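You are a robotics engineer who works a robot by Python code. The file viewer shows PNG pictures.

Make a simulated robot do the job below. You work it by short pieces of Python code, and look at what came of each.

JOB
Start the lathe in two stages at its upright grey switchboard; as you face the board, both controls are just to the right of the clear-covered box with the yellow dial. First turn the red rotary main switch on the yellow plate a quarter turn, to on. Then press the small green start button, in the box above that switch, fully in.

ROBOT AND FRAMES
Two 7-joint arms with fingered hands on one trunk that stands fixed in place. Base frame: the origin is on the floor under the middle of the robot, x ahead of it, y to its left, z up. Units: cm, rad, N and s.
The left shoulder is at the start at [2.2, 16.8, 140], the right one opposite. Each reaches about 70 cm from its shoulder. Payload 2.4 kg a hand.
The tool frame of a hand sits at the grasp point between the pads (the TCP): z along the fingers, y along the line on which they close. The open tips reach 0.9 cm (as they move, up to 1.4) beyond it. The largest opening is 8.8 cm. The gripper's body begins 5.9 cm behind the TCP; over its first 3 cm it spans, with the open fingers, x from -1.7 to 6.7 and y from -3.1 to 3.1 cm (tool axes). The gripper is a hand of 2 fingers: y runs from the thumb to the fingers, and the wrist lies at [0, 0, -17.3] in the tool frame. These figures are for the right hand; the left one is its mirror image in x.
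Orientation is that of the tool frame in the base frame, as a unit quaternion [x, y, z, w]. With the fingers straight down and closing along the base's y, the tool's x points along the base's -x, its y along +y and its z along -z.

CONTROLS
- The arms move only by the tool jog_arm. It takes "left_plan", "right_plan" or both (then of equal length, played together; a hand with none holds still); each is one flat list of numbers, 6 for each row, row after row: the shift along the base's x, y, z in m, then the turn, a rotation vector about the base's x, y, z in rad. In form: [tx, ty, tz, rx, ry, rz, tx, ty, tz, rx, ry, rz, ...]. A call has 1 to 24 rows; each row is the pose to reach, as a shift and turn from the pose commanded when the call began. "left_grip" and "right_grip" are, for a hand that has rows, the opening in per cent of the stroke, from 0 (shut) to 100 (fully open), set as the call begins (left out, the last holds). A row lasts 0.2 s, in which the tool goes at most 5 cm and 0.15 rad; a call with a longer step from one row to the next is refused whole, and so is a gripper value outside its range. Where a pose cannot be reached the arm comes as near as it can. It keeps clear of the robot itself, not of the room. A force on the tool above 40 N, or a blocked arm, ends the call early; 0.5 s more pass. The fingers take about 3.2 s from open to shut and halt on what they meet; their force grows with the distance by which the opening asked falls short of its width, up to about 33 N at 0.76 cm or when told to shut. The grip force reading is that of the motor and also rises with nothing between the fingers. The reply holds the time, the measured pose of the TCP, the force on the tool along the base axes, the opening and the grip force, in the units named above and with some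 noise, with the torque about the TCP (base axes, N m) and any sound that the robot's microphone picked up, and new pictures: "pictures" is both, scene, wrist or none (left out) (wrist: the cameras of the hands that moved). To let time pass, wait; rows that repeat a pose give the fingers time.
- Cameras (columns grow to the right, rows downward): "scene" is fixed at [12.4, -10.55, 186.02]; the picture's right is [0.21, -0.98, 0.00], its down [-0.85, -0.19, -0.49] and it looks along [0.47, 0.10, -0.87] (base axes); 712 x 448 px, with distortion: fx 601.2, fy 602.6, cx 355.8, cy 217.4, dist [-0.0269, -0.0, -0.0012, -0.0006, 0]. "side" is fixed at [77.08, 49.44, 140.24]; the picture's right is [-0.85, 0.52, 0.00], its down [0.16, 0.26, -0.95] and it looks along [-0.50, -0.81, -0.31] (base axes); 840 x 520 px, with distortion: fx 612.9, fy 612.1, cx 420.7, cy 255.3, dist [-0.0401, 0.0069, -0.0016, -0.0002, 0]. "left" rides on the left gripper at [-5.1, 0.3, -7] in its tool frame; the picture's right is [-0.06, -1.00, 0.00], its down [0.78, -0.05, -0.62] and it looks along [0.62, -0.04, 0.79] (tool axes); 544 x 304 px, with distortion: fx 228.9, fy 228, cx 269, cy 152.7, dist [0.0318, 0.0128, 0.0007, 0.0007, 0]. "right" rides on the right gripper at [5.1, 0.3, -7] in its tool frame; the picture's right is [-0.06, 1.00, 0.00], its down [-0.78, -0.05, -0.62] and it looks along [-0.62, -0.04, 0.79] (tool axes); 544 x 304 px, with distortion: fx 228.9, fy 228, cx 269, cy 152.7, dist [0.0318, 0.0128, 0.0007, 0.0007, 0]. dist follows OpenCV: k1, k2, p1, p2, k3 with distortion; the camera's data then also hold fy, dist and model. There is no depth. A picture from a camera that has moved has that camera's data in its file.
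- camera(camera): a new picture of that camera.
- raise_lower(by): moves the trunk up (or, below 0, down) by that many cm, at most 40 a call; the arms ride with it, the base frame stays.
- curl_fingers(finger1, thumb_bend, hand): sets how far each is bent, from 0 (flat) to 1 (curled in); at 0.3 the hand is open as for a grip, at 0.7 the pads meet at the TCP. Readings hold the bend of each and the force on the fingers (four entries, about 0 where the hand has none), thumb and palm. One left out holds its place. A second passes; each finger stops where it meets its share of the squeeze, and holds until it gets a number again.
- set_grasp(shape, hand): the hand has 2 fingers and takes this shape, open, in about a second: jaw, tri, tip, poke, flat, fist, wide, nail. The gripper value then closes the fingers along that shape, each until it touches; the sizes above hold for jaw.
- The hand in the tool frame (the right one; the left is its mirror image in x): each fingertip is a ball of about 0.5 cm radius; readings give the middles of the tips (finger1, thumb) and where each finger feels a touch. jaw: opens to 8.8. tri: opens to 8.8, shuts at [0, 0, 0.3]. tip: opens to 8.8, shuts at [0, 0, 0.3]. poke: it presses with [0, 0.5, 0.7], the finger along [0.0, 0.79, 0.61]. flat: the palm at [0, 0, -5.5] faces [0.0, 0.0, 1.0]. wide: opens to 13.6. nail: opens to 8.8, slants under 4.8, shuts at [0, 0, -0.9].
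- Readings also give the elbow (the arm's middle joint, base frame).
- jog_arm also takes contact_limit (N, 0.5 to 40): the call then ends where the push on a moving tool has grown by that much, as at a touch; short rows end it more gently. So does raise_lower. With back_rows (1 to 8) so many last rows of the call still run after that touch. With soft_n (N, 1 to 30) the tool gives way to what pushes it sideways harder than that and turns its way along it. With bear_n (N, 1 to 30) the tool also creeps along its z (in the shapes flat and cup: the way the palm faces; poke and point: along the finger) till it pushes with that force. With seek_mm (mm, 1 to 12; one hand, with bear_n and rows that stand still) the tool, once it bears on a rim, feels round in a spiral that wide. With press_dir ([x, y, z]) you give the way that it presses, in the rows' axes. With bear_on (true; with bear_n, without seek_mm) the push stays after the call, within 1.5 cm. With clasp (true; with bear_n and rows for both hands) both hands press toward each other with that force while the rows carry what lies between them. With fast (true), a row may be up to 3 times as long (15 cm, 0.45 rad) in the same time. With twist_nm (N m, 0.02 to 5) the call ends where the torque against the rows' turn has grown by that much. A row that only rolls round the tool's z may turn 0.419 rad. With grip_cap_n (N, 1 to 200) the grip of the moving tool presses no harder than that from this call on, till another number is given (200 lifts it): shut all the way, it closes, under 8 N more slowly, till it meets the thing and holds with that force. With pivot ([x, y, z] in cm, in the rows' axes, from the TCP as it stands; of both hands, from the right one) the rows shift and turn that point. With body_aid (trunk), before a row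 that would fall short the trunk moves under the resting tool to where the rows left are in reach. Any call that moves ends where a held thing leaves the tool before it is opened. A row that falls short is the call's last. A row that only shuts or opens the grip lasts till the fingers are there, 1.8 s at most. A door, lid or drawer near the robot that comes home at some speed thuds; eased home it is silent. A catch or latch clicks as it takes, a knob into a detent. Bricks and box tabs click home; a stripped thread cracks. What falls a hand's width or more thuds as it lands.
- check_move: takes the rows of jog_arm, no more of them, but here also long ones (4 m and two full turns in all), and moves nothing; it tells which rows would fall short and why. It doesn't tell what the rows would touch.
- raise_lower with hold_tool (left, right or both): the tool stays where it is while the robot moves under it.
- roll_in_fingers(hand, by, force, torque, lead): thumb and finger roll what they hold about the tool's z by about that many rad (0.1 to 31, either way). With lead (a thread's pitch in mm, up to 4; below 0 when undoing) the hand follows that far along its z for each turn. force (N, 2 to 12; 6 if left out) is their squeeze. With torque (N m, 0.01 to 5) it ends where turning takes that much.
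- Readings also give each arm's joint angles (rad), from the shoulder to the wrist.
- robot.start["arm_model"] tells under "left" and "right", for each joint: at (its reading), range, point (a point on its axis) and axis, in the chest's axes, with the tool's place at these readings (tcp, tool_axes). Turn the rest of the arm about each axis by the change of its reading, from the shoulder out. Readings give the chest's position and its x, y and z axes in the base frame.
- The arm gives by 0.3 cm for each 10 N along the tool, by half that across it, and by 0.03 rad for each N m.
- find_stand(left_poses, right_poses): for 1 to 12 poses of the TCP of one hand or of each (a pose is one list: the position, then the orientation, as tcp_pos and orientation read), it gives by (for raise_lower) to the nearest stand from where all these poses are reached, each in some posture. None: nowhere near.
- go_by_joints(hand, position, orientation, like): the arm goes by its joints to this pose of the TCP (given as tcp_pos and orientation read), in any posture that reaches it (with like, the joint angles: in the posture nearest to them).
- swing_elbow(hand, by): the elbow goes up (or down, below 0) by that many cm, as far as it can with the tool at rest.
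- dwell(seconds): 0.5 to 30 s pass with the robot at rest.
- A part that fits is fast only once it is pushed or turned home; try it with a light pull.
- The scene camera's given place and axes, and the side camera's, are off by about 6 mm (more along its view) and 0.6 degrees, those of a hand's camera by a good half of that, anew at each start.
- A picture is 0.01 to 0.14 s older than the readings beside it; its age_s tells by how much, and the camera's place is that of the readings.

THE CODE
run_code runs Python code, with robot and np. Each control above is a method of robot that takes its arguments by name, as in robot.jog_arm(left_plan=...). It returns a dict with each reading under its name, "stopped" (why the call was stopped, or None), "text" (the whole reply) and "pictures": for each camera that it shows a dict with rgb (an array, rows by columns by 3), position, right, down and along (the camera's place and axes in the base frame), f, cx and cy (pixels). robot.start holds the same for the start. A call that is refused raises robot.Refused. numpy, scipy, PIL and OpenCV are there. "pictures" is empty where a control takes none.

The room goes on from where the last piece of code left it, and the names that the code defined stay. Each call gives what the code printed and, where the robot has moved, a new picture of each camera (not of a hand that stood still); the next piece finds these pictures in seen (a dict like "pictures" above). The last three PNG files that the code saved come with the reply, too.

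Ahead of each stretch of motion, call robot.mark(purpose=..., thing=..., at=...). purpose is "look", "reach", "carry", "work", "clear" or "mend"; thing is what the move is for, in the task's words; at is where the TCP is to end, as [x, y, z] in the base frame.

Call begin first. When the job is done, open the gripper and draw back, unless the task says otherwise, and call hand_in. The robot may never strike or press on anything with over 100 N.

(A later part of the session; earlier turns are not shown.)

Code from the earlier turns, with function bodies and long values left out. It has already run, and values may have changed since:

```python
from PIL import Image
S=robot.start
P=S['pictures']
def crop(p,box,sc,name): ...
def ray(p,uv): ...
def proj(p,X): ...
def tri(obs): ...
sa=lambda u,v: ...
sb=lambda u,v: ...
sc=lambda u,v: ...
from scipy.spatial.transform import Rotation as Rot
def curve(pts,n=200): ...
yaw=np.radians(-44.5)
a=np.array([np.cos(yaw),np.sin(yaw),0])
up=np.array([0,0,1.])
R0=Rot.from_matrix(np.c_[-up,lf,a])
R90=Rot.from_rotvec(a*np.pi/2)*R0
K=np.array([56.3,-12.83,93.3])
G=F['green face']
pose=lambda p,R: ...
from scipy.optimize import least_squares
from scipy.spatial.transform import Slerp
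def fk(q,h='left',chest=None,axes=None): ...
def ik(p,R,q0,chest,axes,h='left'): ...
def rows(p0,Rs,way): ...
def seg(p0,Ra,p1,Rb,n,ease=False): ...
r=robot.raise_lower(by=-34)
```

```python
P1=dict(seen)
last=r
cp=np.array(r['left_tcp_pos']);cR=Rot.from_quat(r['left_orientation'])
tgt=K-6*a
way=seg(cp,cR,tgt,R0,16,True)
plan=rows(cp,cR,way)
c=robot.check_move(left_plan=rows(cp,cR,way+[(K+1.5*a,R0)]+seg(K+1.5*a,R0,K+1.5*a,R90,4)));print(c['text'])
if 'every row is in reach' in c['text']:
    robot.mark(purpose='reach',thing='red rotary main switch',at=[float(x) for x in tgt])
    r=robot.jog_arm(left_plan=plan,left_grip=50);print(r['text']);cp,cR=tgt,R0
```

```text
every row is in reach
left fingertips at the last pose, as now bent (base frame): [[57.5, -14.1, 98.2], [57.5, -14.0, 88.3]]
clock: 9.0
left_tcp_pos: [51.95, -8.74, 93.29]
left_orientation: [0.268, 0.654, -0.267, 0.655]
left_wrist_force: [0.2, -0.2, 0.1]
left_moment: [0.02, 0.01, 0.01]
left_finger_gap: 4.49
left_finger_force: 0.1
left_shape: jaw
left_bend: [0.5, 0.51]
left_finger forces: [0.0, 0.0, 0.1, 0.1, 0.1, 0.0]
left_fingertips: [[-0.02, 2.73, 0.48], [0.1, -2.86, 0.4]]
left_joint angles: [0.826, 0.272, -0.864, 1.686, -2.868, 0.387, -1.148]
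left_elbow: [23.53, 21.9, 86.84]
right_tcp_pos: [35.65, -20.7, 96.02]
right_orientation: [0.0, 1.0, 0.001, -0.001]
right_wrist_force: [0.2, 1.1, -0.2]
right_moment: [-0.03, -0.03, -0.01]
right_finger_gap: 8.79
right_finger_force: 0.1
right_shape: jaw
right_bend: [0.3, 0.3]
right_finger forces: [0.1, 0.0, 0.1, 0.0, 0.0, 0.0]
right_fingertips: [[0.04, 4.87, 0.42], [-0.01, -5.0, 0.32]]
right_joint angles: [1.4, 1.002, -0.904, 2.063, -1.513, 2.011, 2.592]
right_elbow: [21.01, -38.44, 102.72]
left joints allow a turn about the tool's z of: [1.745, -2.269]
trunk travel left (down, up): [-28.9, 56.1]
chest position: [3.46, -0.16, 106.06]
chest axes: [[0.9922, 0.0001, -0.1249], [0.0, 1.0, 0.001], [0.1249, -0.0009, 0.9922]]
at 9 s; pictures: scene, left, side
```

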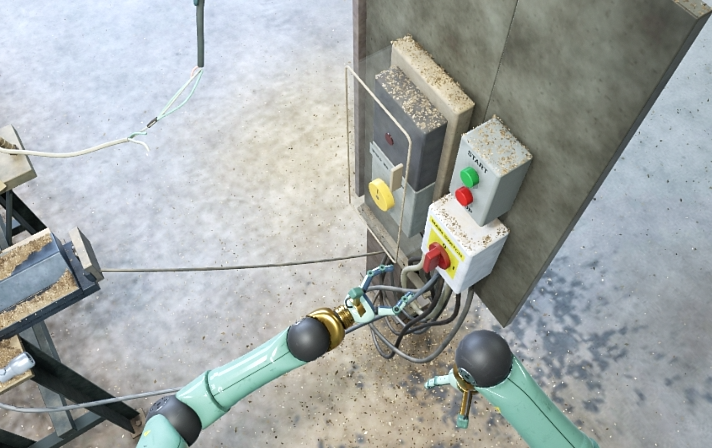

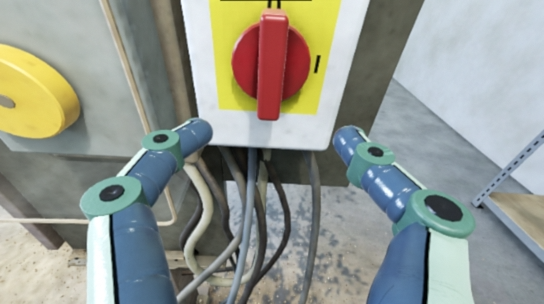

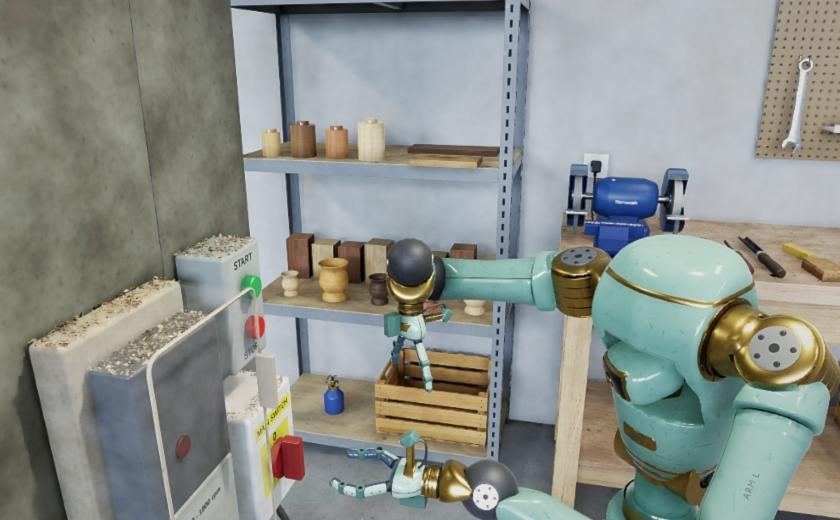

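```python
P2=dict(seen);r2=r
print({k:v for k,v in P2['left'].items() if k!='rgb'})
crop(P2['left'],(170,0,380,160),6,'a.png')
crop(P2['side'],(230,370,410,520),6,'b.png')
crop(P2['scene'],(360,190,520,320),7,'c.png')
T=np.array(r['left_tcp_pos'])+Rot.from_quat(r['left_orientation']).apply(r['left_fingertips'])
print(T,(proj(P2['left'],T)-[170,0]+.5)*6,(proj(P2['side'],T)-[230,370]+.5)*6,(proj(P2['scene'],T)-[360,190]+.5)*7)
```

```text
{'position': array([47.15, -3.59, 98.43]), 'right': array([-0.7 , -0.71,  0.06]), 'down': array([-0.48,  0.4 , -0.78]), 'along': array([ 0.54, -0.58, -0.62]), 'f': 228.9, 'cx': 269.0, 'cy': 152.7, 'fy': 228.0, 'dist': array([0.03, 0.01, 0.  , 0.  , 0.  ]), 'model': 'radial', 'age_s': 0.037}
[[ 54.2   -7.13  93.32]
 [ 50.23 -11.06  93.19]] [[ 180.34  804.29]
 [1025.2   869.8 ]] [[635.1  653.27]
 [732.48 491.79]] [[208.5  559.86]
 [340.34 745.98]]
at 9 s; pictures: a.png, b.png, c.png
```

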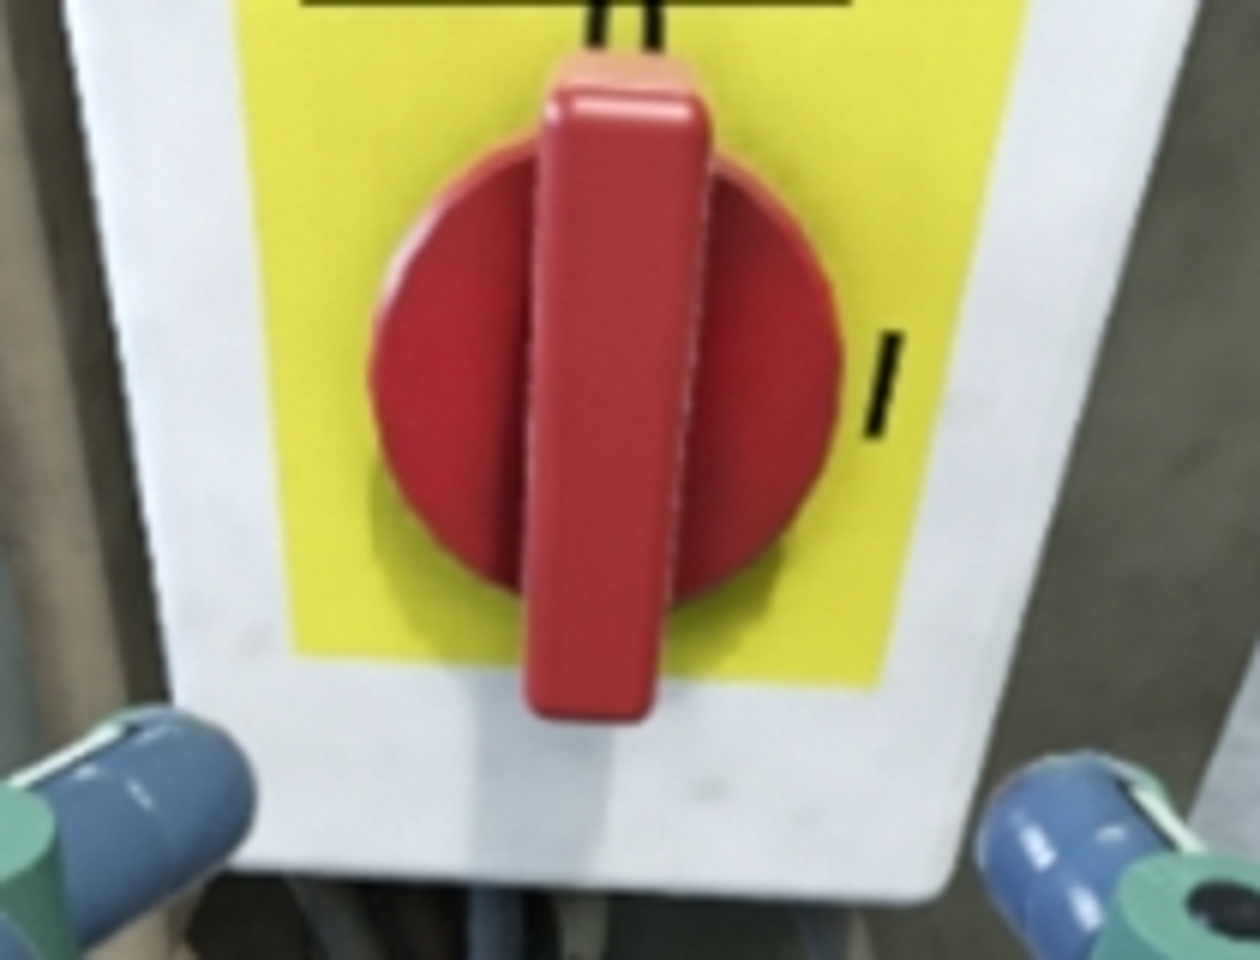

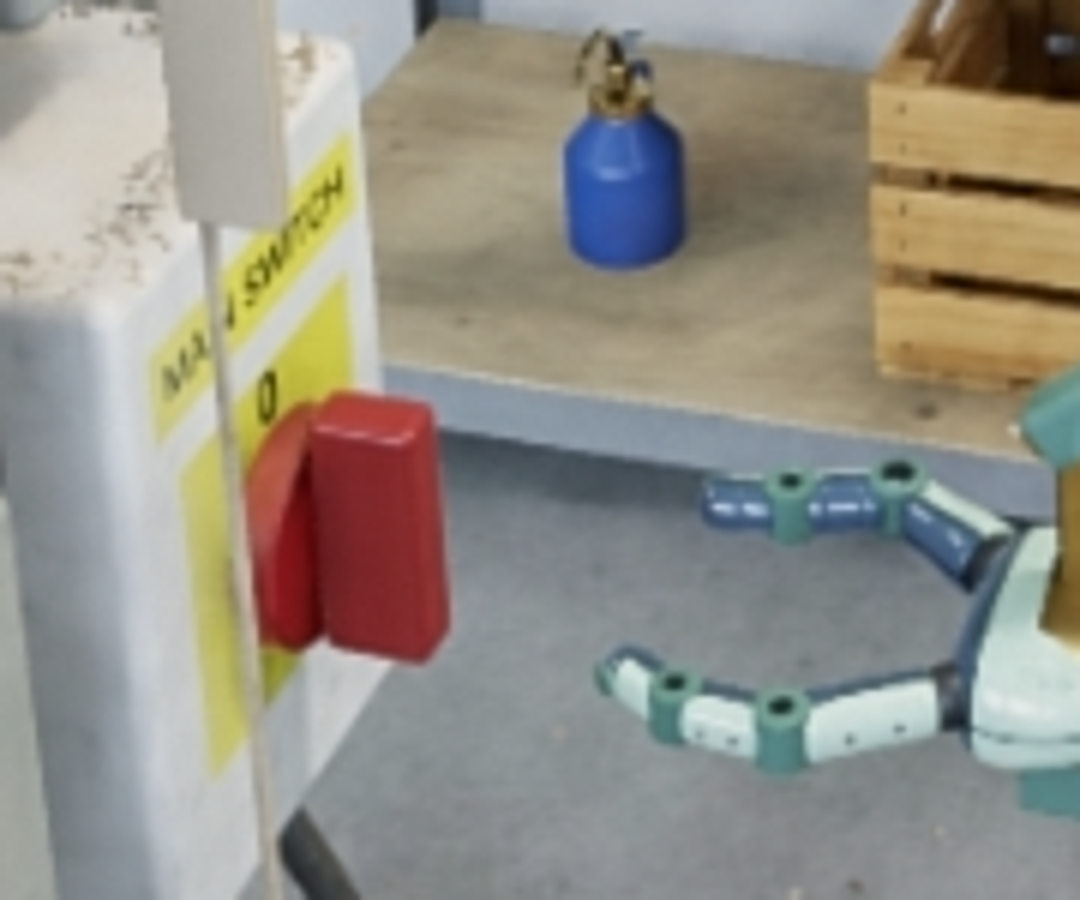

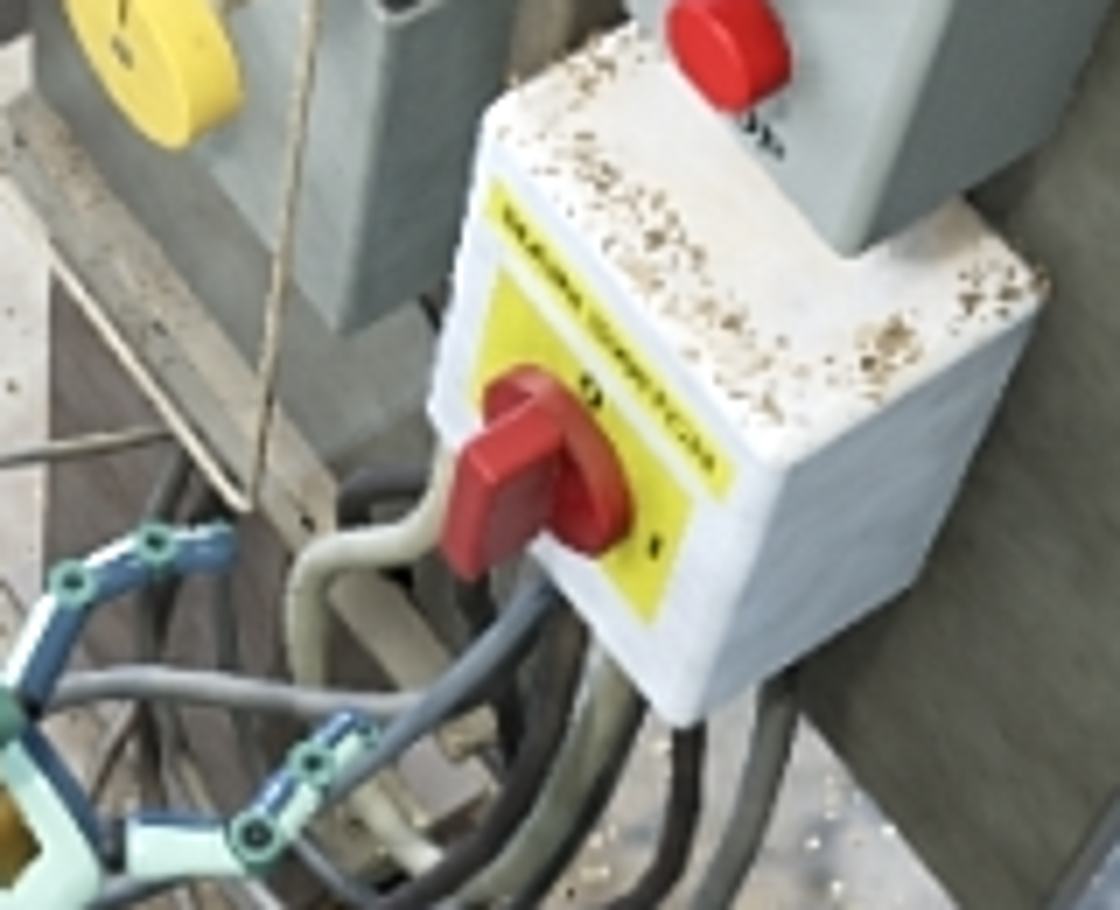

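```python
def cv_(x0,y0,s): return lambda u,v:np.array([x0+(u+.5)/s-.5,y0+(v+.5)/s-.5])
L=cv_(170,0,6);D=cv_(230,370,6);C=cv_(360,190,7);Rr=cv_(240,80,5);C0=cv_(400,110,6);D0=cv_(160,220,4)
def pert(p,d):
    q=dict(p);B=np.array([p['right'],p['down'],p['along']])
    q['position']=p['position']+d[:3]@B
    B2=Rot.from_rotvec(d[3:]).as_matrix()@B
    q['right'],q['down'],q['along']=B2
    return q
names=['ox','oy','oz','yaw','sx','sy','pv','kw','kh','k0','k1','gu','gv','gw','rv','rad']
x0=np.array([58.9,-15.4,93.3,yaw,3.7,3.7,0,.65,2.7,1,3.4,-1,22.5,0,17.5,2.6])
def frame(m):
    aa=np.array([np.cos(m['yaw']),np.sin(m['yaw']),0]);rt=np.cross(aa,up);O=np.array([m['ox'],m['oy'],m['oz']])
    return (lambda u,v,w:O+u*rt+v*up-w*aa),aa,rt,O
def obs(m):
    W,aa,rt,O=frame(m);sx,sy,pv,kw,kh,k0,k1=[m[k] for k in ['sx','sy','pv','kw','kh','k0','k1']]
    o=[('left',P2,W(-sx,pv-sy,0),L(295,655),.5),('left',P2,W(sx,pv-sy,0),L(880,690),.5),
       ('left',P2,W(0,kh,k1),L(627,100),1.5),('left',P2,W(0,-kh,k1),L(590,722),1.),
       ('left',P2,W(-kw,kh,k1),L(545,96),1.5),('left',P2,W(kw,kh,k1),L(710,104),1.5),
       ('left',P2,T[0],L(190,790),4),('left',P2,T[1],L(1045,840),4),
       ('scene',P2,W(-sx,pv+sy,0),C(503,262),.6),('scene',P2,W(sx,pv+sy,0),C(696,500),.6),('scene',P2,W(sx,pv-sy,0),C(651,626),.6),
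       ('scene',P2,W(-kw,kh,k1),C(459,455),.7),('scene',P2,W(kw,kh,k1),C(490,487),.7),('scene',P2,W(kw,-kh,k1),C(470,580),.7),('scene',P2,W(-kw,-kh,k1),C(440,545),.7),('scene',P2,W(kw,kh,k0),C(565,437),.8),
       ('scene',P2,T[0],C(215,547),.7),('scene',P2,T[1],C(352,730),.7),
       ('side',P2,W(-sx,pv+sy,0),D(180,470),.6),('side',P2,W(sx,pv+sy,0),D(347,275),.6),('side',P2,W(-sx,pv-sy,0),D(212,780),.6),
       ('side',P2,W(-kw,kh,k1),D(410,443),.7),('side',P2,W(kw,kh,k1),D(433,405),.7),('side',P2,W(-kw,-kh,k1),D(425,662),.7),('side',P2,W(kw,-kh,k1),D(450,622),.7),('side',P2,W(-kw,kh,k0),D(312,430),.7),('side',P2,W(-kw,-kh,k0),D(328,647),.7),
       ('side',P2,T[0],D(627,668),.8),('side',P2,T[1],D(722,503),.8),
       ('right',P,W(sx,pv-sy,0),Rr(240,152),.7),('right',P,W(-sx,pv+sy,0),Rr(368,325),.7),('right',P,W(0,kh,k1),Rr(372,228),1),
       ('right',P,W(m['gu'],m['gv'],m['gw']),Rr(370,668),.7),('scene',P,W(m['gu'],m['gv'],m['gw']),C0(396,412),.7),('side',P,W(m['gu'],m['gv'],m['gw']),D0(385,268),.7),
       ('right',P,W(m['gu'],m['rv'],m['gw']),Rr(348,538),.7),('scene',P,W(m['gu'],m['rv'],m['gw']),C0(362,528),.7),('side',P,W(m['gu'],m['rv'],m['gw']),D0(398,427),.7),
       ('right',P1,W(sx,pv-sy,0),np.array([307.5,253]),1)]
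    return o
cams=['scene','side','left','right']
extra=lambda m:[]
def res(x):
    m=dict(zip(names,x));d=dict(zip(cams,x[len(names):].reshape(4,6)));out=[]
    for c,PP,X,uv,s in obs(m)+extra(m): out+=list((proj(pert(PP[c],d[c]),X)[0]-uv)/s)
    W,aa,rt,O=frame(m)
    for uv in [(369,380),(400,490),(470,570),(843,380),(810,490),(735,575)]:
        o,dd=ray(pert(P2['left'],d['left']),L(*uv));c=W(0,0,m['k0']);X=o+dd*((c-o)@aa)/(dd@aa);out.append((np.linalg.norm(X-c)-m['rad'])/.06)
    for c in cams:
        k=1 if c in('scene','side') else .55
        out+=list(d[c]/(k*np.array([.4,.4,.7,.007,.007,.007])))
    return np.array(out)
s=least_squares(res,np.r_[x0,np.zeros(24)],x_scale='jac')
m=dict(zip(names,s.x));sd=np.sqrt(np.diag(np.linalg.inv(s.jac.T@s.jac)))
print({k:(round(v,3),round(e,3)) for (k,v),e in zip(m.items(),sd)},np.degrees(m['yaw']));print(s.fun)
W,aa,rt,O=frame(m);print('knob front',W(0,0,m['k1']),'green',W(m['gu'],m['gv'],m['gw']))
```

```text
{'ox': (np.float64(58.449), np.float64(0.065)), 'oy': (np.float64(-15.132), np.float64(0.077)), 'oz': (np.float64(93.611), np.float64(0.081)), 'yaw': (np.float64(-0.788), np.float64(0.007)), 'sx': (np.float64(3.69), np.float64(0.03)), 'sy': (np.float64(3.68), np.float64(0.038)), 'pv': (np.float64(-0.24), np.float64(0.048)), 'kw': (np.float64(0.625), np.float64(0.03)), 'kh': (np.float64(2.711), np.float64(0.033)), 'k0': (np.float64(1.255), np.float64(0.071)), 'k1': (np.float64(3.389), np.float64(0.054)), 'gu': (np.float64(-0.09), np.float64(0.083)), 'gv': (np.float64(22.459), np.float64(0.116)), 'gw': (np.float64(-0.709), np.float64(0.079)), 'rv': (np.float64(17.454), np.float64(0.113)), 'rad': (np.float64(2.445), np.float64(0.037))} -45.17601054807312
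[-0.   -0.19 -0.73 -0.37  0.07  0.66 -0.28  0.24  0.12  0.46 -0.12  0.83 -1.37 -0.04  1.17  0.8  -0.09  0.5  -0.98  0.38 -0.5   0.47  0.18 -1.92  0.28 -0.13
 -0.25  0.17 -0.24 -0.72  0.01  0.76  0.89 -0.38  0.33  0.29  0.45  0.67 -0.59 -0.5   0.02 -0.02 -0.26 -0.65  0.33  0.11  0.12  0.22  0.03  0.88 -0.   -1.21
  0.65 -0.11 -0.54 -0.1   0.01  0.65 -0.4  -0.44  0.89  1.83 -0.25 -0.77  0.7  -0.42  0.06  0.57 -0.28 -0.44  0.04  0.63  0.53 -0.08  0.08  0.46 -1.21 -0.49
 -0.51  0.29  0.99 -1.07 -0.48  0.78  0.23  0.55  0.99  0.19  0.37 -1.15  0.12 -0.38 -0.33 -0.42 -0.24  0.29 -0.3   0.22  1.82 -0.48  0.33 -0.31 -0.31  0.54
  0.46  0.73 -0.28 -0.38]
knob front [ 56.06 -12.73  93.61] green [ 59.01 -15.57 116.07]
at 9 s; pictures: none, as the robot has not moved
```

```python
a=aa;lf=np.cross(up,a);R0=Rot.from_matrix(np.c_[-up,lf,a])
tgt=W(0,-0.05,2.55)
robot.mark(purpose='reach',thing='red rotary main switch',at=[float(x) for x in tgt])
def show(r): print('\n'.join(l for l in r['text'].split('\n') if not l.startswith(('right_','chest','trunk'))));print('stopped:',r['stopped'])
r=robot.jog_arm(left_plan=rows(cp,cR,seg(cp,cR,tgt,R0,8,True)),left_grip=32,contact_limit=6,pictures='wrist');show(r)
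P3=r['pictures']
if not r['stopped']:
    cp,cR=tgt,R0
    r=robot.jog_arm(left_plan=[0]*6,left_grip=0);show(r)
```

```text
clock: 12.2
left_tcp_pos: [56.68, -13.25, 93.54]
left_orientation: [0.271, 0.653, -0.269, 0.653]
left_wrist_force: [-0.5, -0.5, -0.2]
left_moment: [0.01, 0.01, 0.0]
left_finger_gap: 2.78
left_finger_force: 0.1
left_shape: jaw
left_bend: [0.58, 0.57]
left_finger forces: [0.0, 0.0, 0.0, 0.0, 0.1, 0.0]
left_fingertips: [[0.07, 1.89, 0.23], [0.03, -1.93, 0.29]]
left_joint angles: [0.937, 0.042, -0.82, 1.319, -2.635, 0.293, -1.471]
left_elbow: [26.07, 16.08, 88.78]
left joints allow a turn about the tool's z of: [1.92, -1.92]
stopped: None
clock: 13.7
left_tcp_pos: [56.74, -13.36, 93.42]
left_orientation: [0.271, 0.653, -0.27, 0.653]
left_wrist_force: [1.8, -2.8, -0.4]
left_mean force: [0.54, -0.73, 0.25]
left_moment: [-0.02, 0.0, 0.02]
left_finger_gap: 1.25
left_finger_force: 33.1
left_shape: jaw
left_bend: [0.67, 0.65]
left_finger forces: [27.0, 0.0, 0.0, 0.0, 27.8, 0.1]
left_fingertips: [[-0.02, 1.0, 0.2], [0.01, -0.82, 0.18]]
left_touch: [[-0.03, 0.82, 0.18], [0.08, -0.54, 0.06]]
left_joint angles: [0.937, 0.04, -0.82, 1.316, -2.635, 0.291, -1.471]
left_elbow: [25.94, 15.71, 88.77]
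left joints allow a turn about the tool's z of: [1.92, -1.92]
stopped: None
at 14 s; pictures: scene, left, side
```

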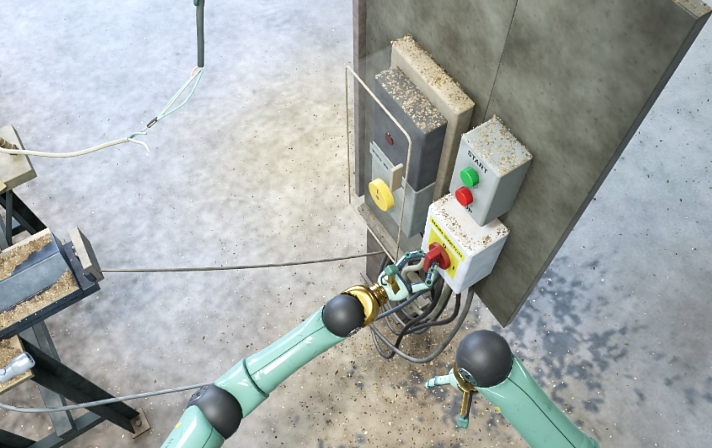

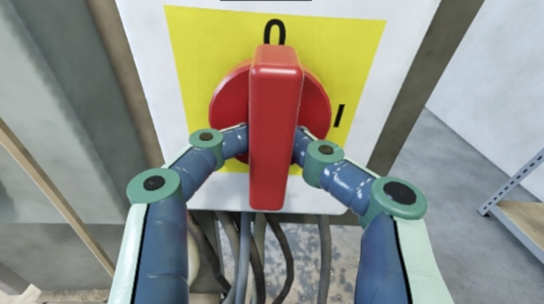

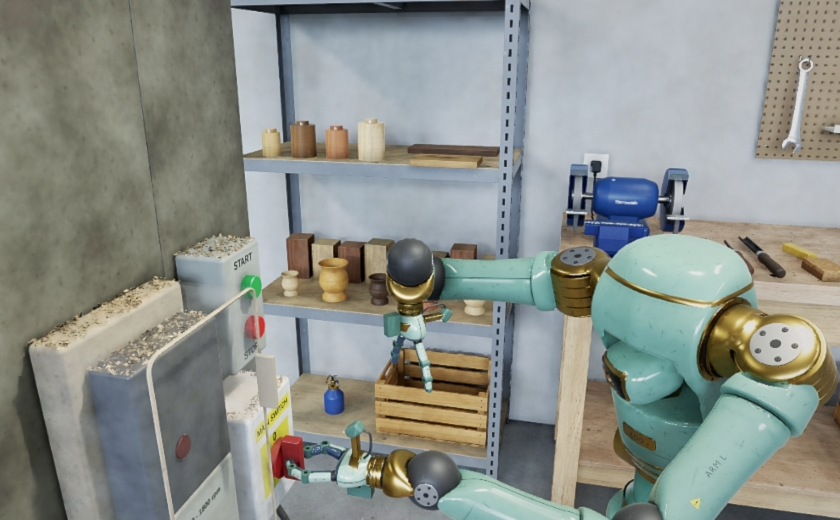

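```python
P4=dict(seen)
R90=Rot.from_rotvec(a*np.pi/2)*R0
robot.mark(purpose='work',thing='red rotary main switch',at=[float(x) for x in cp])
r=robot.jog_arm(left_plan=rows(cp,cR,seg(cp,cR,cp,R90,14,True)),twist_nm=1.2);show(r)
print(np.degrees((Rot.from_quat(r['left_orientation'])*R0.inv()).as_rotvec()@a))
```

```text
clock: 16.9
left_tcp_pos: [56.73, -13.49, 93.24]
left_orientation: [0.656, 0.269, 0.268, 0.652]
left_wrist_force: [4.1, -2.5, -0.1]
left_moment: [0.02, 0.04, -0.02]
left_finger_gap: 1.49
left_finger_force: 33.5
left_shape: jaw
left_bend: [0.69, 0.64]
left_finger forces: [23.8, 0.0, 0.0, 0.0, 28.1, 0.0]
left_fingertips: [[-0.01, 0.89, 0.08], [-0.05, -0.95, 0.09]]
left_touch: [[-0.06, 0.72, 0.17], [0.01, -0.65, 0.16]]
left_joint angles: [1.033, 0.113, -0.991, 1.316, -2.889, 0.246, -2.613]
left_elbow: [26.96, 17.74, 90.21]
left joints allow a turn about the tool's z of: [0.349, -2.443]
heard: click
stopped: None
90.0483186474779
at 17 s; pictures: scene, left, side
```

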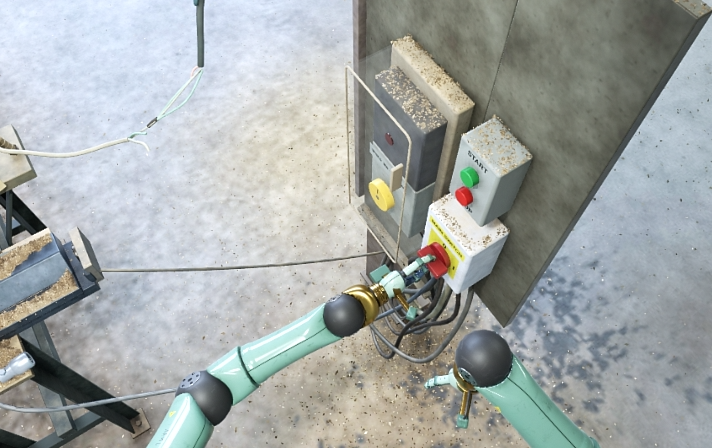

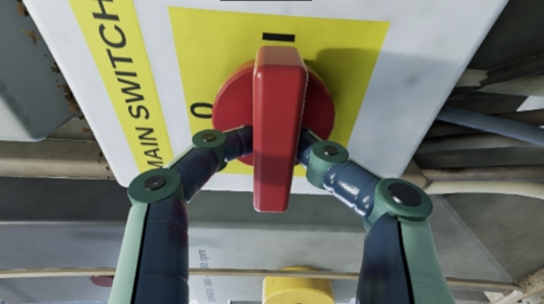

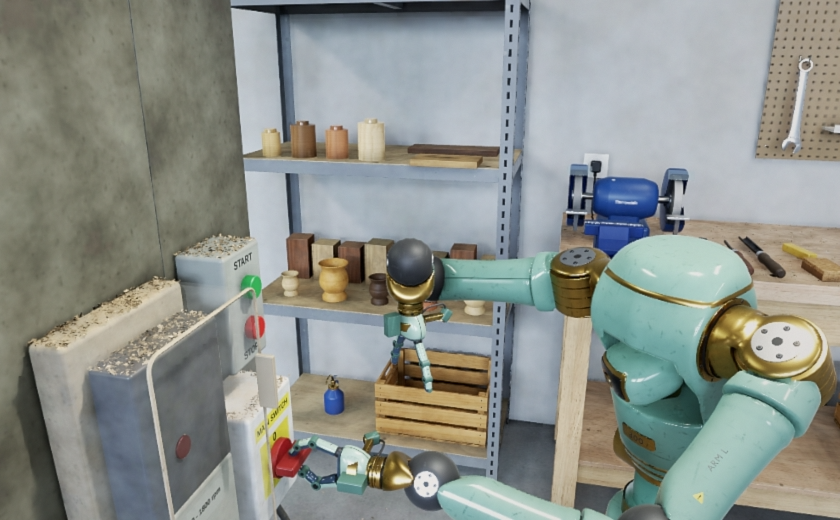

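```python
cR=R90
back=W(0,0.1,6.0);G=W(m['gu']*.5,m['gv'],m['gw']);pre=G-3.6*a
c=robot.check_move(left_plan=rows(cp,cR,[(back,R90)]+seg(back,R90,pre,R90,5)+[(G+1.0*a,R90)]));print(c['text'])
if 'every row is in reach' in c['text']:
    robot.mark(purpose='clear',thing='red rotary main switch',at=[float(x) for x in back])
    r=robot.jog_arm(left_plan=rows(cp,cR,[(cp,cR)]*2+seg(cp,cR,back,R90,4,True)),left_grip=36);show(r)
    if not r['stopped']:
        cp=back
        robot.mark(purpose='reach',thing='small green start button',at=[float(x) for x in pre])
        r=robot.jog_arm(left_plan=rows(cp,cR,seg(cp,cR,pre,R90,9,True)),left_grip=0);show(r);cp=pre
```

```text
every row is in reach
left fingertips at the last pose, as now bent (base frame): [[59.7, -16.3, 116.9], [59.7, -16.3, 115.1]]
clock: 19.1
left_tcp_pos: [54.2, -10.85, 93.6]
left_orientation: [0.655, 0.269, 0.269, 0.653]
left_wrist_force: [0.5, 0.9, 0.1]
left_moment: [0.0, 0.01, -0.02]
left_finger_gap: 3.13
left_finger_force: 0.1
left_shape: jaw
left_bend: [0.56, 0.56]
left_finger forces: [0.1, 0.1, 0.1, 0.0, 0.1, 0.1]
left_fingertips: [[-0.06, 2.12, 0.36], [-0.02, -2.2, 0.32]]
left_joint angles: [0.948, 0.216, -0.949, 1.527, -2.887, 0.326, -2.632]
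left_elbow: [26.1, 20.31, 88.56]
left joints allow a turn about the tool's z of: [0.349, -2.443]
stopped: None
clock: 21.3
left_tcp_pos: [56.47, -13.06, 116.08]
left_orientation: [0.655, 0.269, 0.269, 0.653]
left_wrist_force: [-0.1, -0.4, -0.6]
left_moment: [-0.02, -0.03, 0.01]
left_finger_gap: 0.0
left_finger_force: 3.2
left_shape: jaw
left_bend: [0.7, 0.71]
left_finger forces: [0.0, 0.0, 0.0, 0.1, 0.0, 0.0]
left_fingertips: [[0.06, 0.53, 0.49], [-0.03, -0.27, 0.03]]
left_joint angles: [1.581, 0.129, -0.983, 1.367, -2.442, 0.621, -2.621]
left_elbow: [32.16, 18.17, 104.45]
left joints allow a turn about the tool's z of: [1.571, -6.283]
stopped: None
at 21 s; pictures: scene, left, side
```

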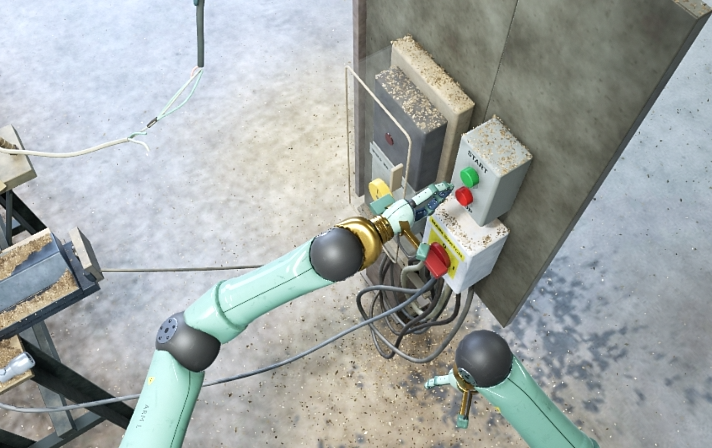

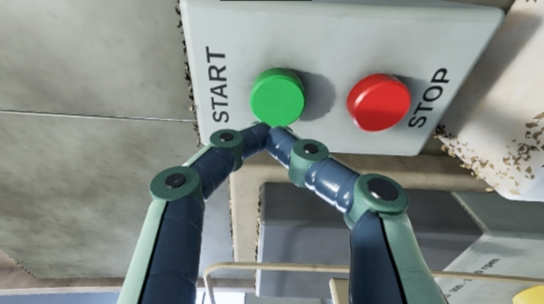

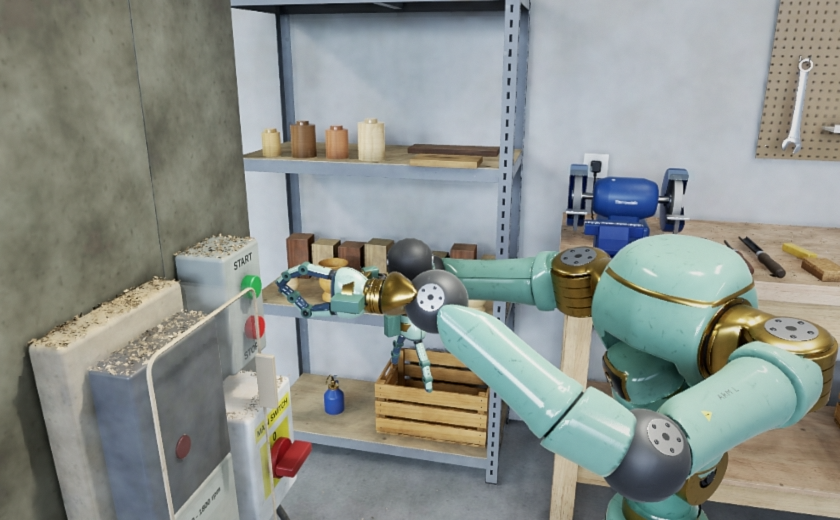

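```python
P5=dict(seen)
dcal=dict(zip(cams,s.x[len(names):].reshape(4,6)))
from PIL import ImageDraw
def overlay(PP,c,box,sc_,pts,name):
    im=Image.fromarray(PP[c]['rgb']).crop(box);im=im.resize((im.width*sc_,im.height*sc_),Image.BICUBIC);d=ImageDraw.Draw(im)
    for u,v in (proj(pert(PP[c],dcal[c]),np.array(pts))-box[:2]+.5)*sc_: d.ellipse([u-2,v-2,u+2,v+2],fill=(255,0,255))
    im.save(name)
circ=[W(m['gu']+1.3*np.cos(t),vv+1.3*np.sin(t),m['gw']) for t in np.linspace(0,2*np.pi,20) for vv in (m['gv'],m['rv'])]+[G]
Tt=np.array(r['left_tcp_pos'])+Rot.from_quat(r['left_orientation']).apply(r['left_fingertips'])
overlay(P5,'left',(210,40,430,180),5,circ+list(Tt),'a.png')
overlay(P5,'side',(210,240,340,350),8,circ+list(Tt),'b.png')
kn=[W(su*m['kh'],sv*m['kw'],w) for su in(-1,1) for sv in(-1,1) for w in (m['k0'],m['k1'])]
overlay(P5,'side',(240,400,330,500),8,kn,'c.png')
```

```text
at 21 s; pictures: a.png, b.png, c.png
```

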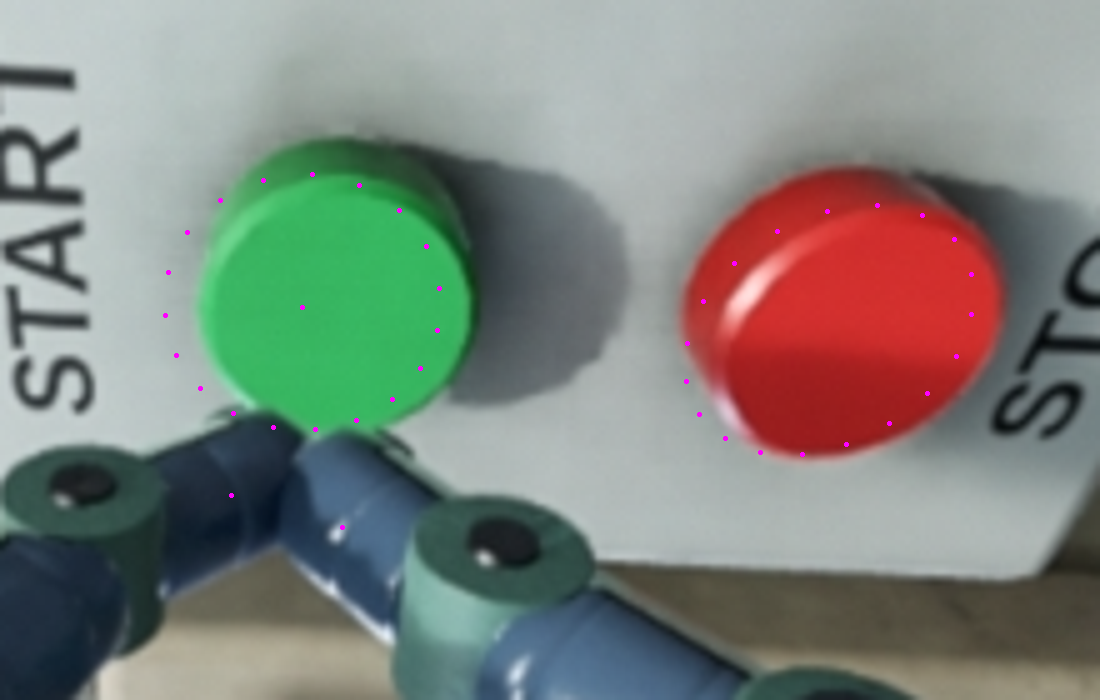

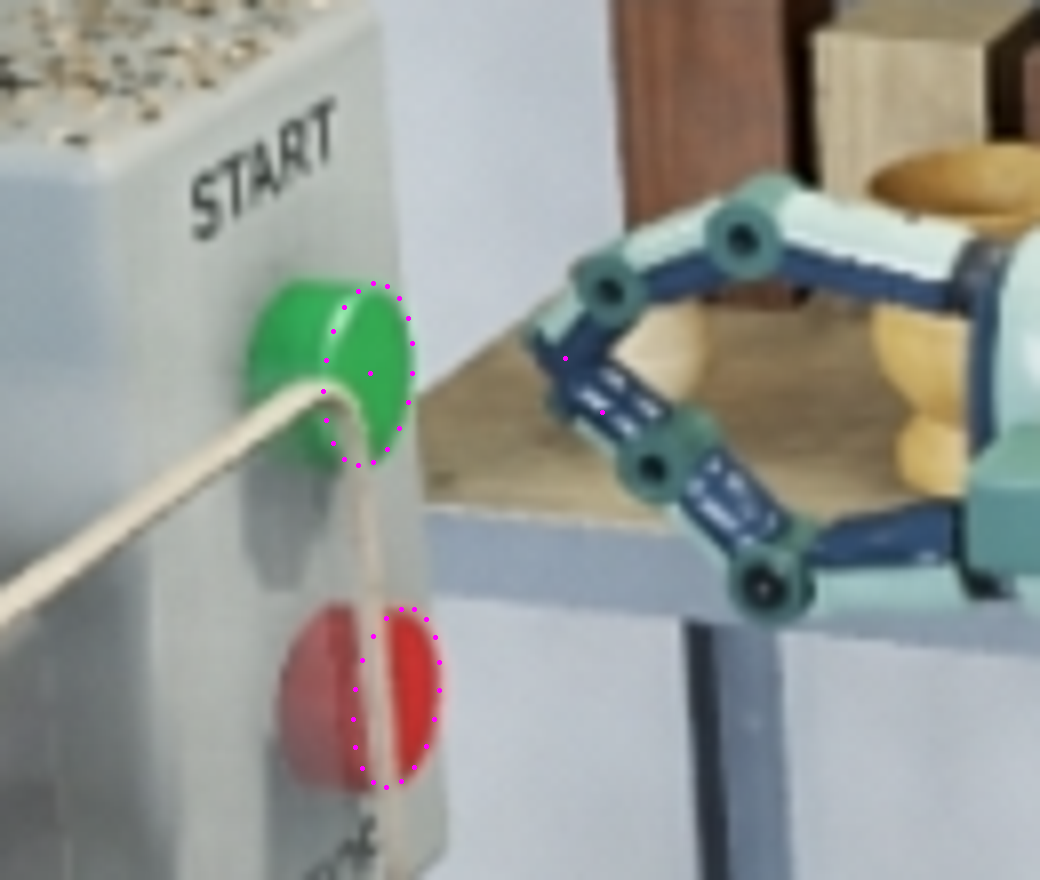

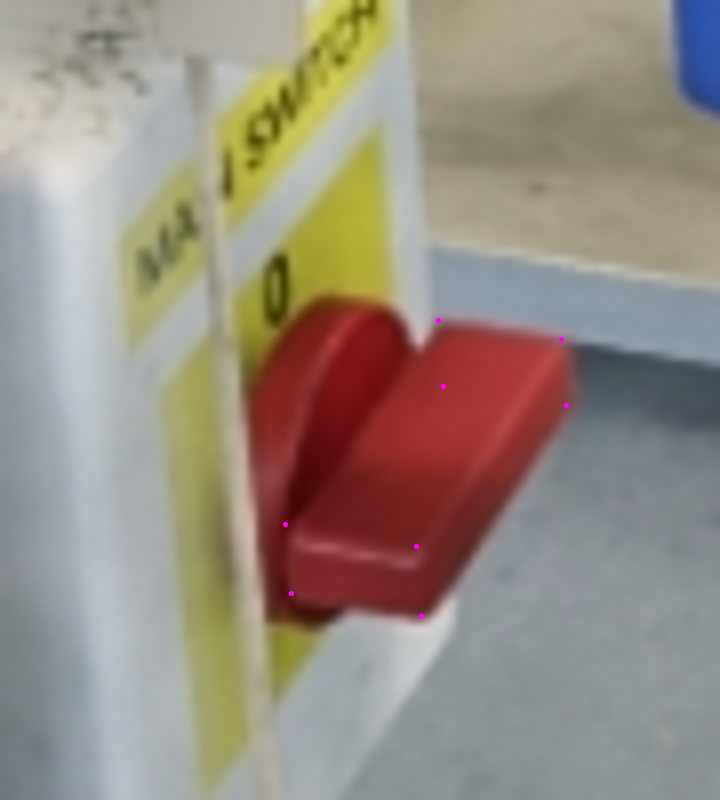

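```python
G2=G-[0,0,0.6]
near=G2-1.3*a;end=G2+0.5*a
way=seg(cp,cR,near,cR,5)+seg(near,cR,end,cR,11)
robot.mark(purpose='work',thing='small green start button',at=[float(x) for x in G2-0.2*a])
r=robot.jog_arm(left_plan=rows(cp,cR,way),contact_limit=14);show(r)
Tt=np.array(r['left_tcp_pos'])+Rot.from_quat(r['left_orientation']).apply(r['left_fingertips'])
print('tip depth',(Tt-G2)@a+.5,'push',np.array(r['left_wrist_force'])@a)
PP={c:robot.camera(camera=c)['pictures'][c] for c in('side','left')}
overlay(PP,'left',(190,60,410,200),5,[G],'a.png')
overlay(PP,'side',(210,240,340,350),8,circ,'b.png')
```

```text
clock: 25.0
left_tcp_pos: [59.07, -15.62, 115.61]
left_orientation: [0.655, 0.269, 0.268, 0.654]
left_wrist_force: [-10.1, 7.8, 0.8]
left_moment: [-0.05, 0.03, -0.01]
left_finger_gap: 1.05
left_finger_force: 32.7
left_shape: jaw
left_bend: [0.75, 0.65]
left_finger forces: [0.0, 0.0, 0.0, 0.1, 0.0, 0.0]
left_fingertips: [[0.0, -0.04, -0.15], [-0.04, -0.27, -0.34]]
left_joint angles: [1.674, 0.028, -1.103, 1.096, -2.339, 0.457, -2.663]
left_elbow: [32.09, 15.21, 106.66]
left joints allow a turn about the tool's z of: [1.571, -6.283]
heard: click
stopped: None
tip depth [0.42 0.23] push -12.652155593898687
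at 26 s; pictures: scene, left, side, a.png, b.png
```

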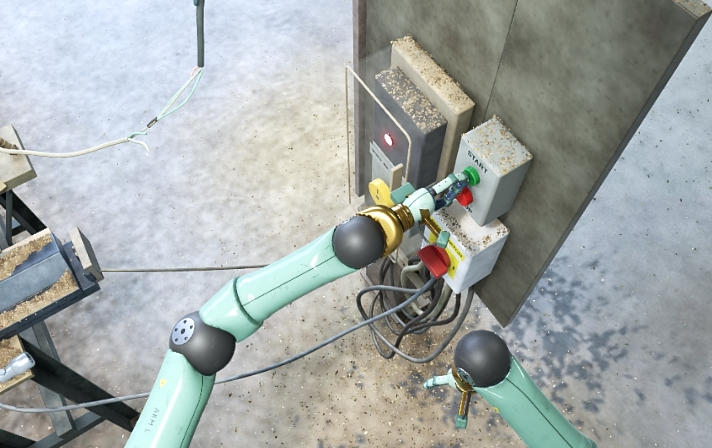

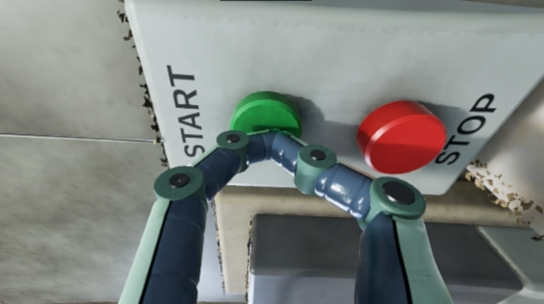

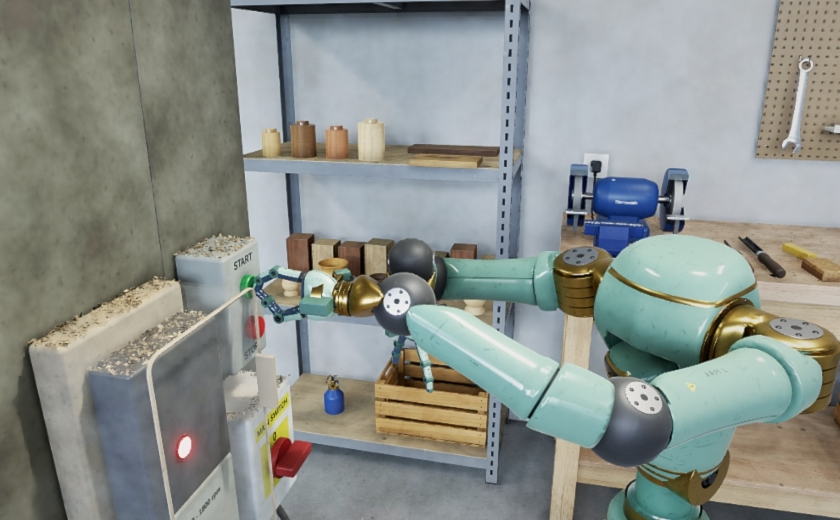

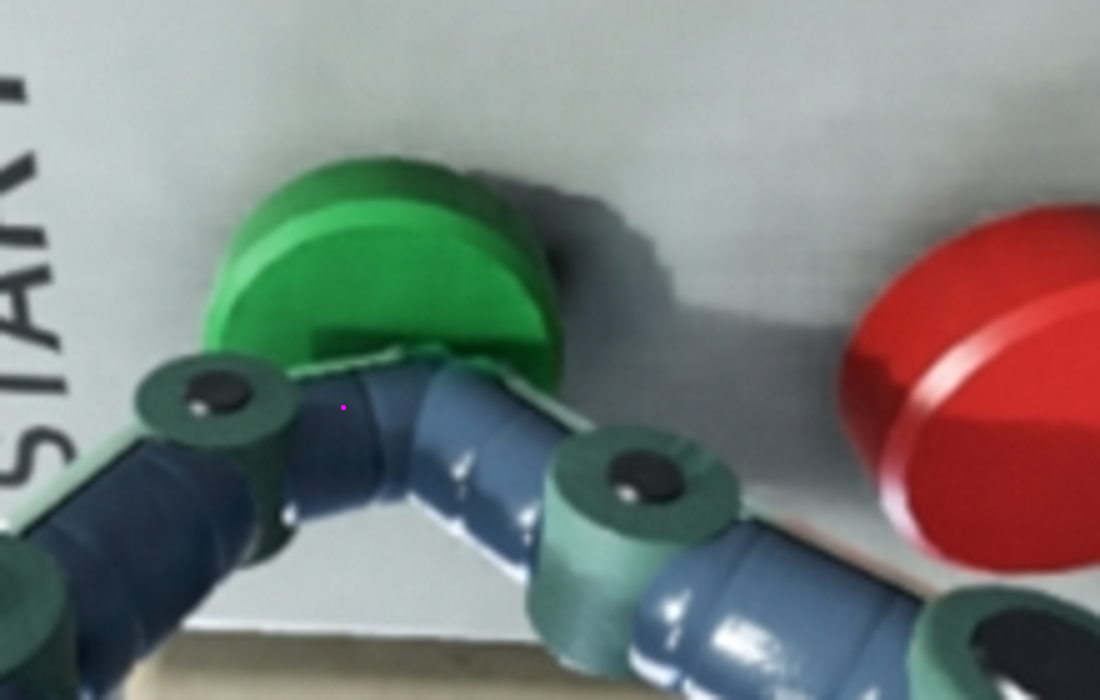

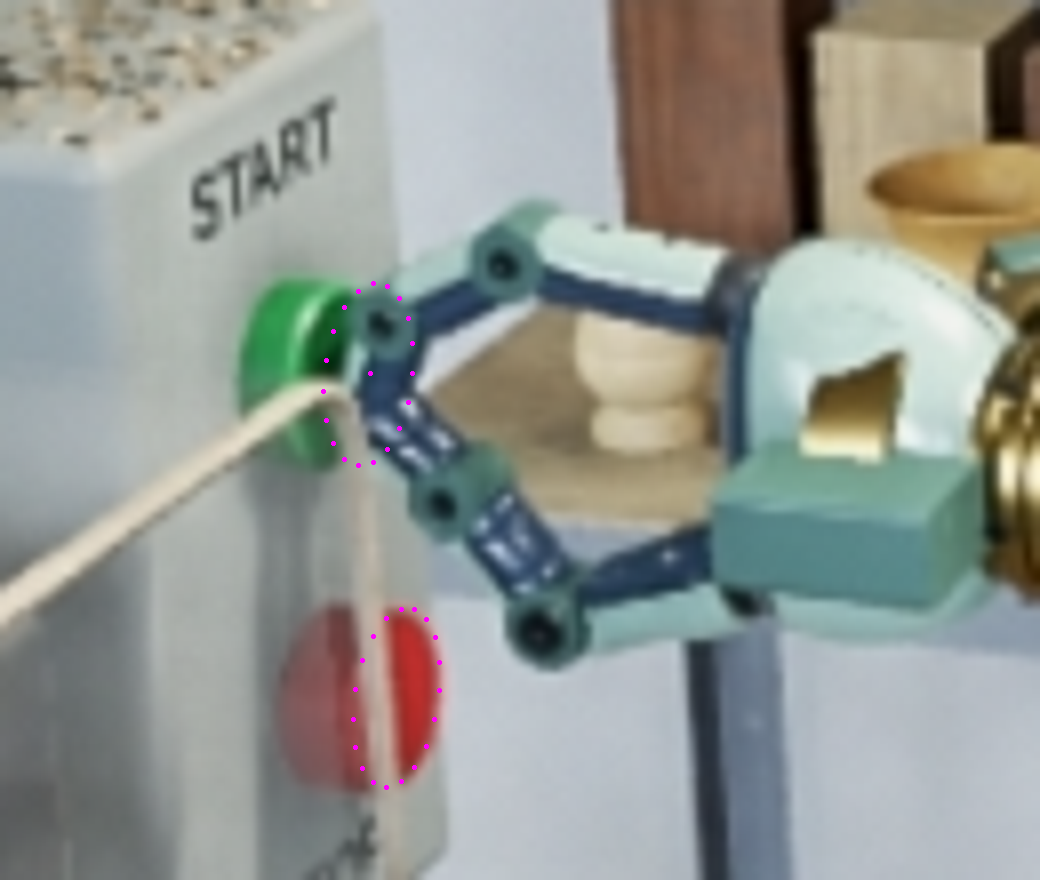

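```python
cp=end;end2=end+0.2*a
robot.mark(purpose='work',thing='small green start button',at=[float(x) for x in G2+0.15*a])
r=robot.jog_arm(left_plan=rows(cp,cR,seg(cp,cR,end2,cR,2)),contact_limit=10);show(r)
print('push',np.array(r['left_wrist_force'])@a)
PQ={c:robot.camera(camera=c)['pictures'][c] for c in('side','left')}
overlay(PQ,'left',(190,60,410,200),5,[G],'a.png')
overlay(PQ,'side',(210,240,340,350),8,circ,'b.png')
```

```text
clock: 27.4
left_tcp_pos: [59.13, -15.36, 115.33]
left_orientation: [0.655, 0.269, 0.268, 0.653]
left_wrist_force: [-8.1, 5.8, -2.3]
left_moment: [0.02, 0.04, 0.01]
left_finger_gap: 0.9
left_finger_force: 32.8
left_shape: jaw
left_bend: [0.75, 0.67]
left_finger forces: [0.1, 0.1, 0.0, 0.0, 0.1, 0.0]
left_fingertips: [[-0.01, 0.08, 0.02], [0.06, -0.19, -0.37]]
left_joint angles: [1.669, 0.037, -1.1, 1.115, -2.351, 0.464, -2.655]
left_elbow: [32.04, 15.43, 106.53]
left joints allow a turn about the tool's z of: [1.571, -6.283]
stopped in row 2 (left hand): the held thing left the tool; the commanded pose is now the measured one
stopped: stopped in row 2 (left hand): the held thing left the tool; the commanded pose is now the measured one
push -9.823741815019176
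at 28 s; pictures: scene, left, side, a.png, b.png
```

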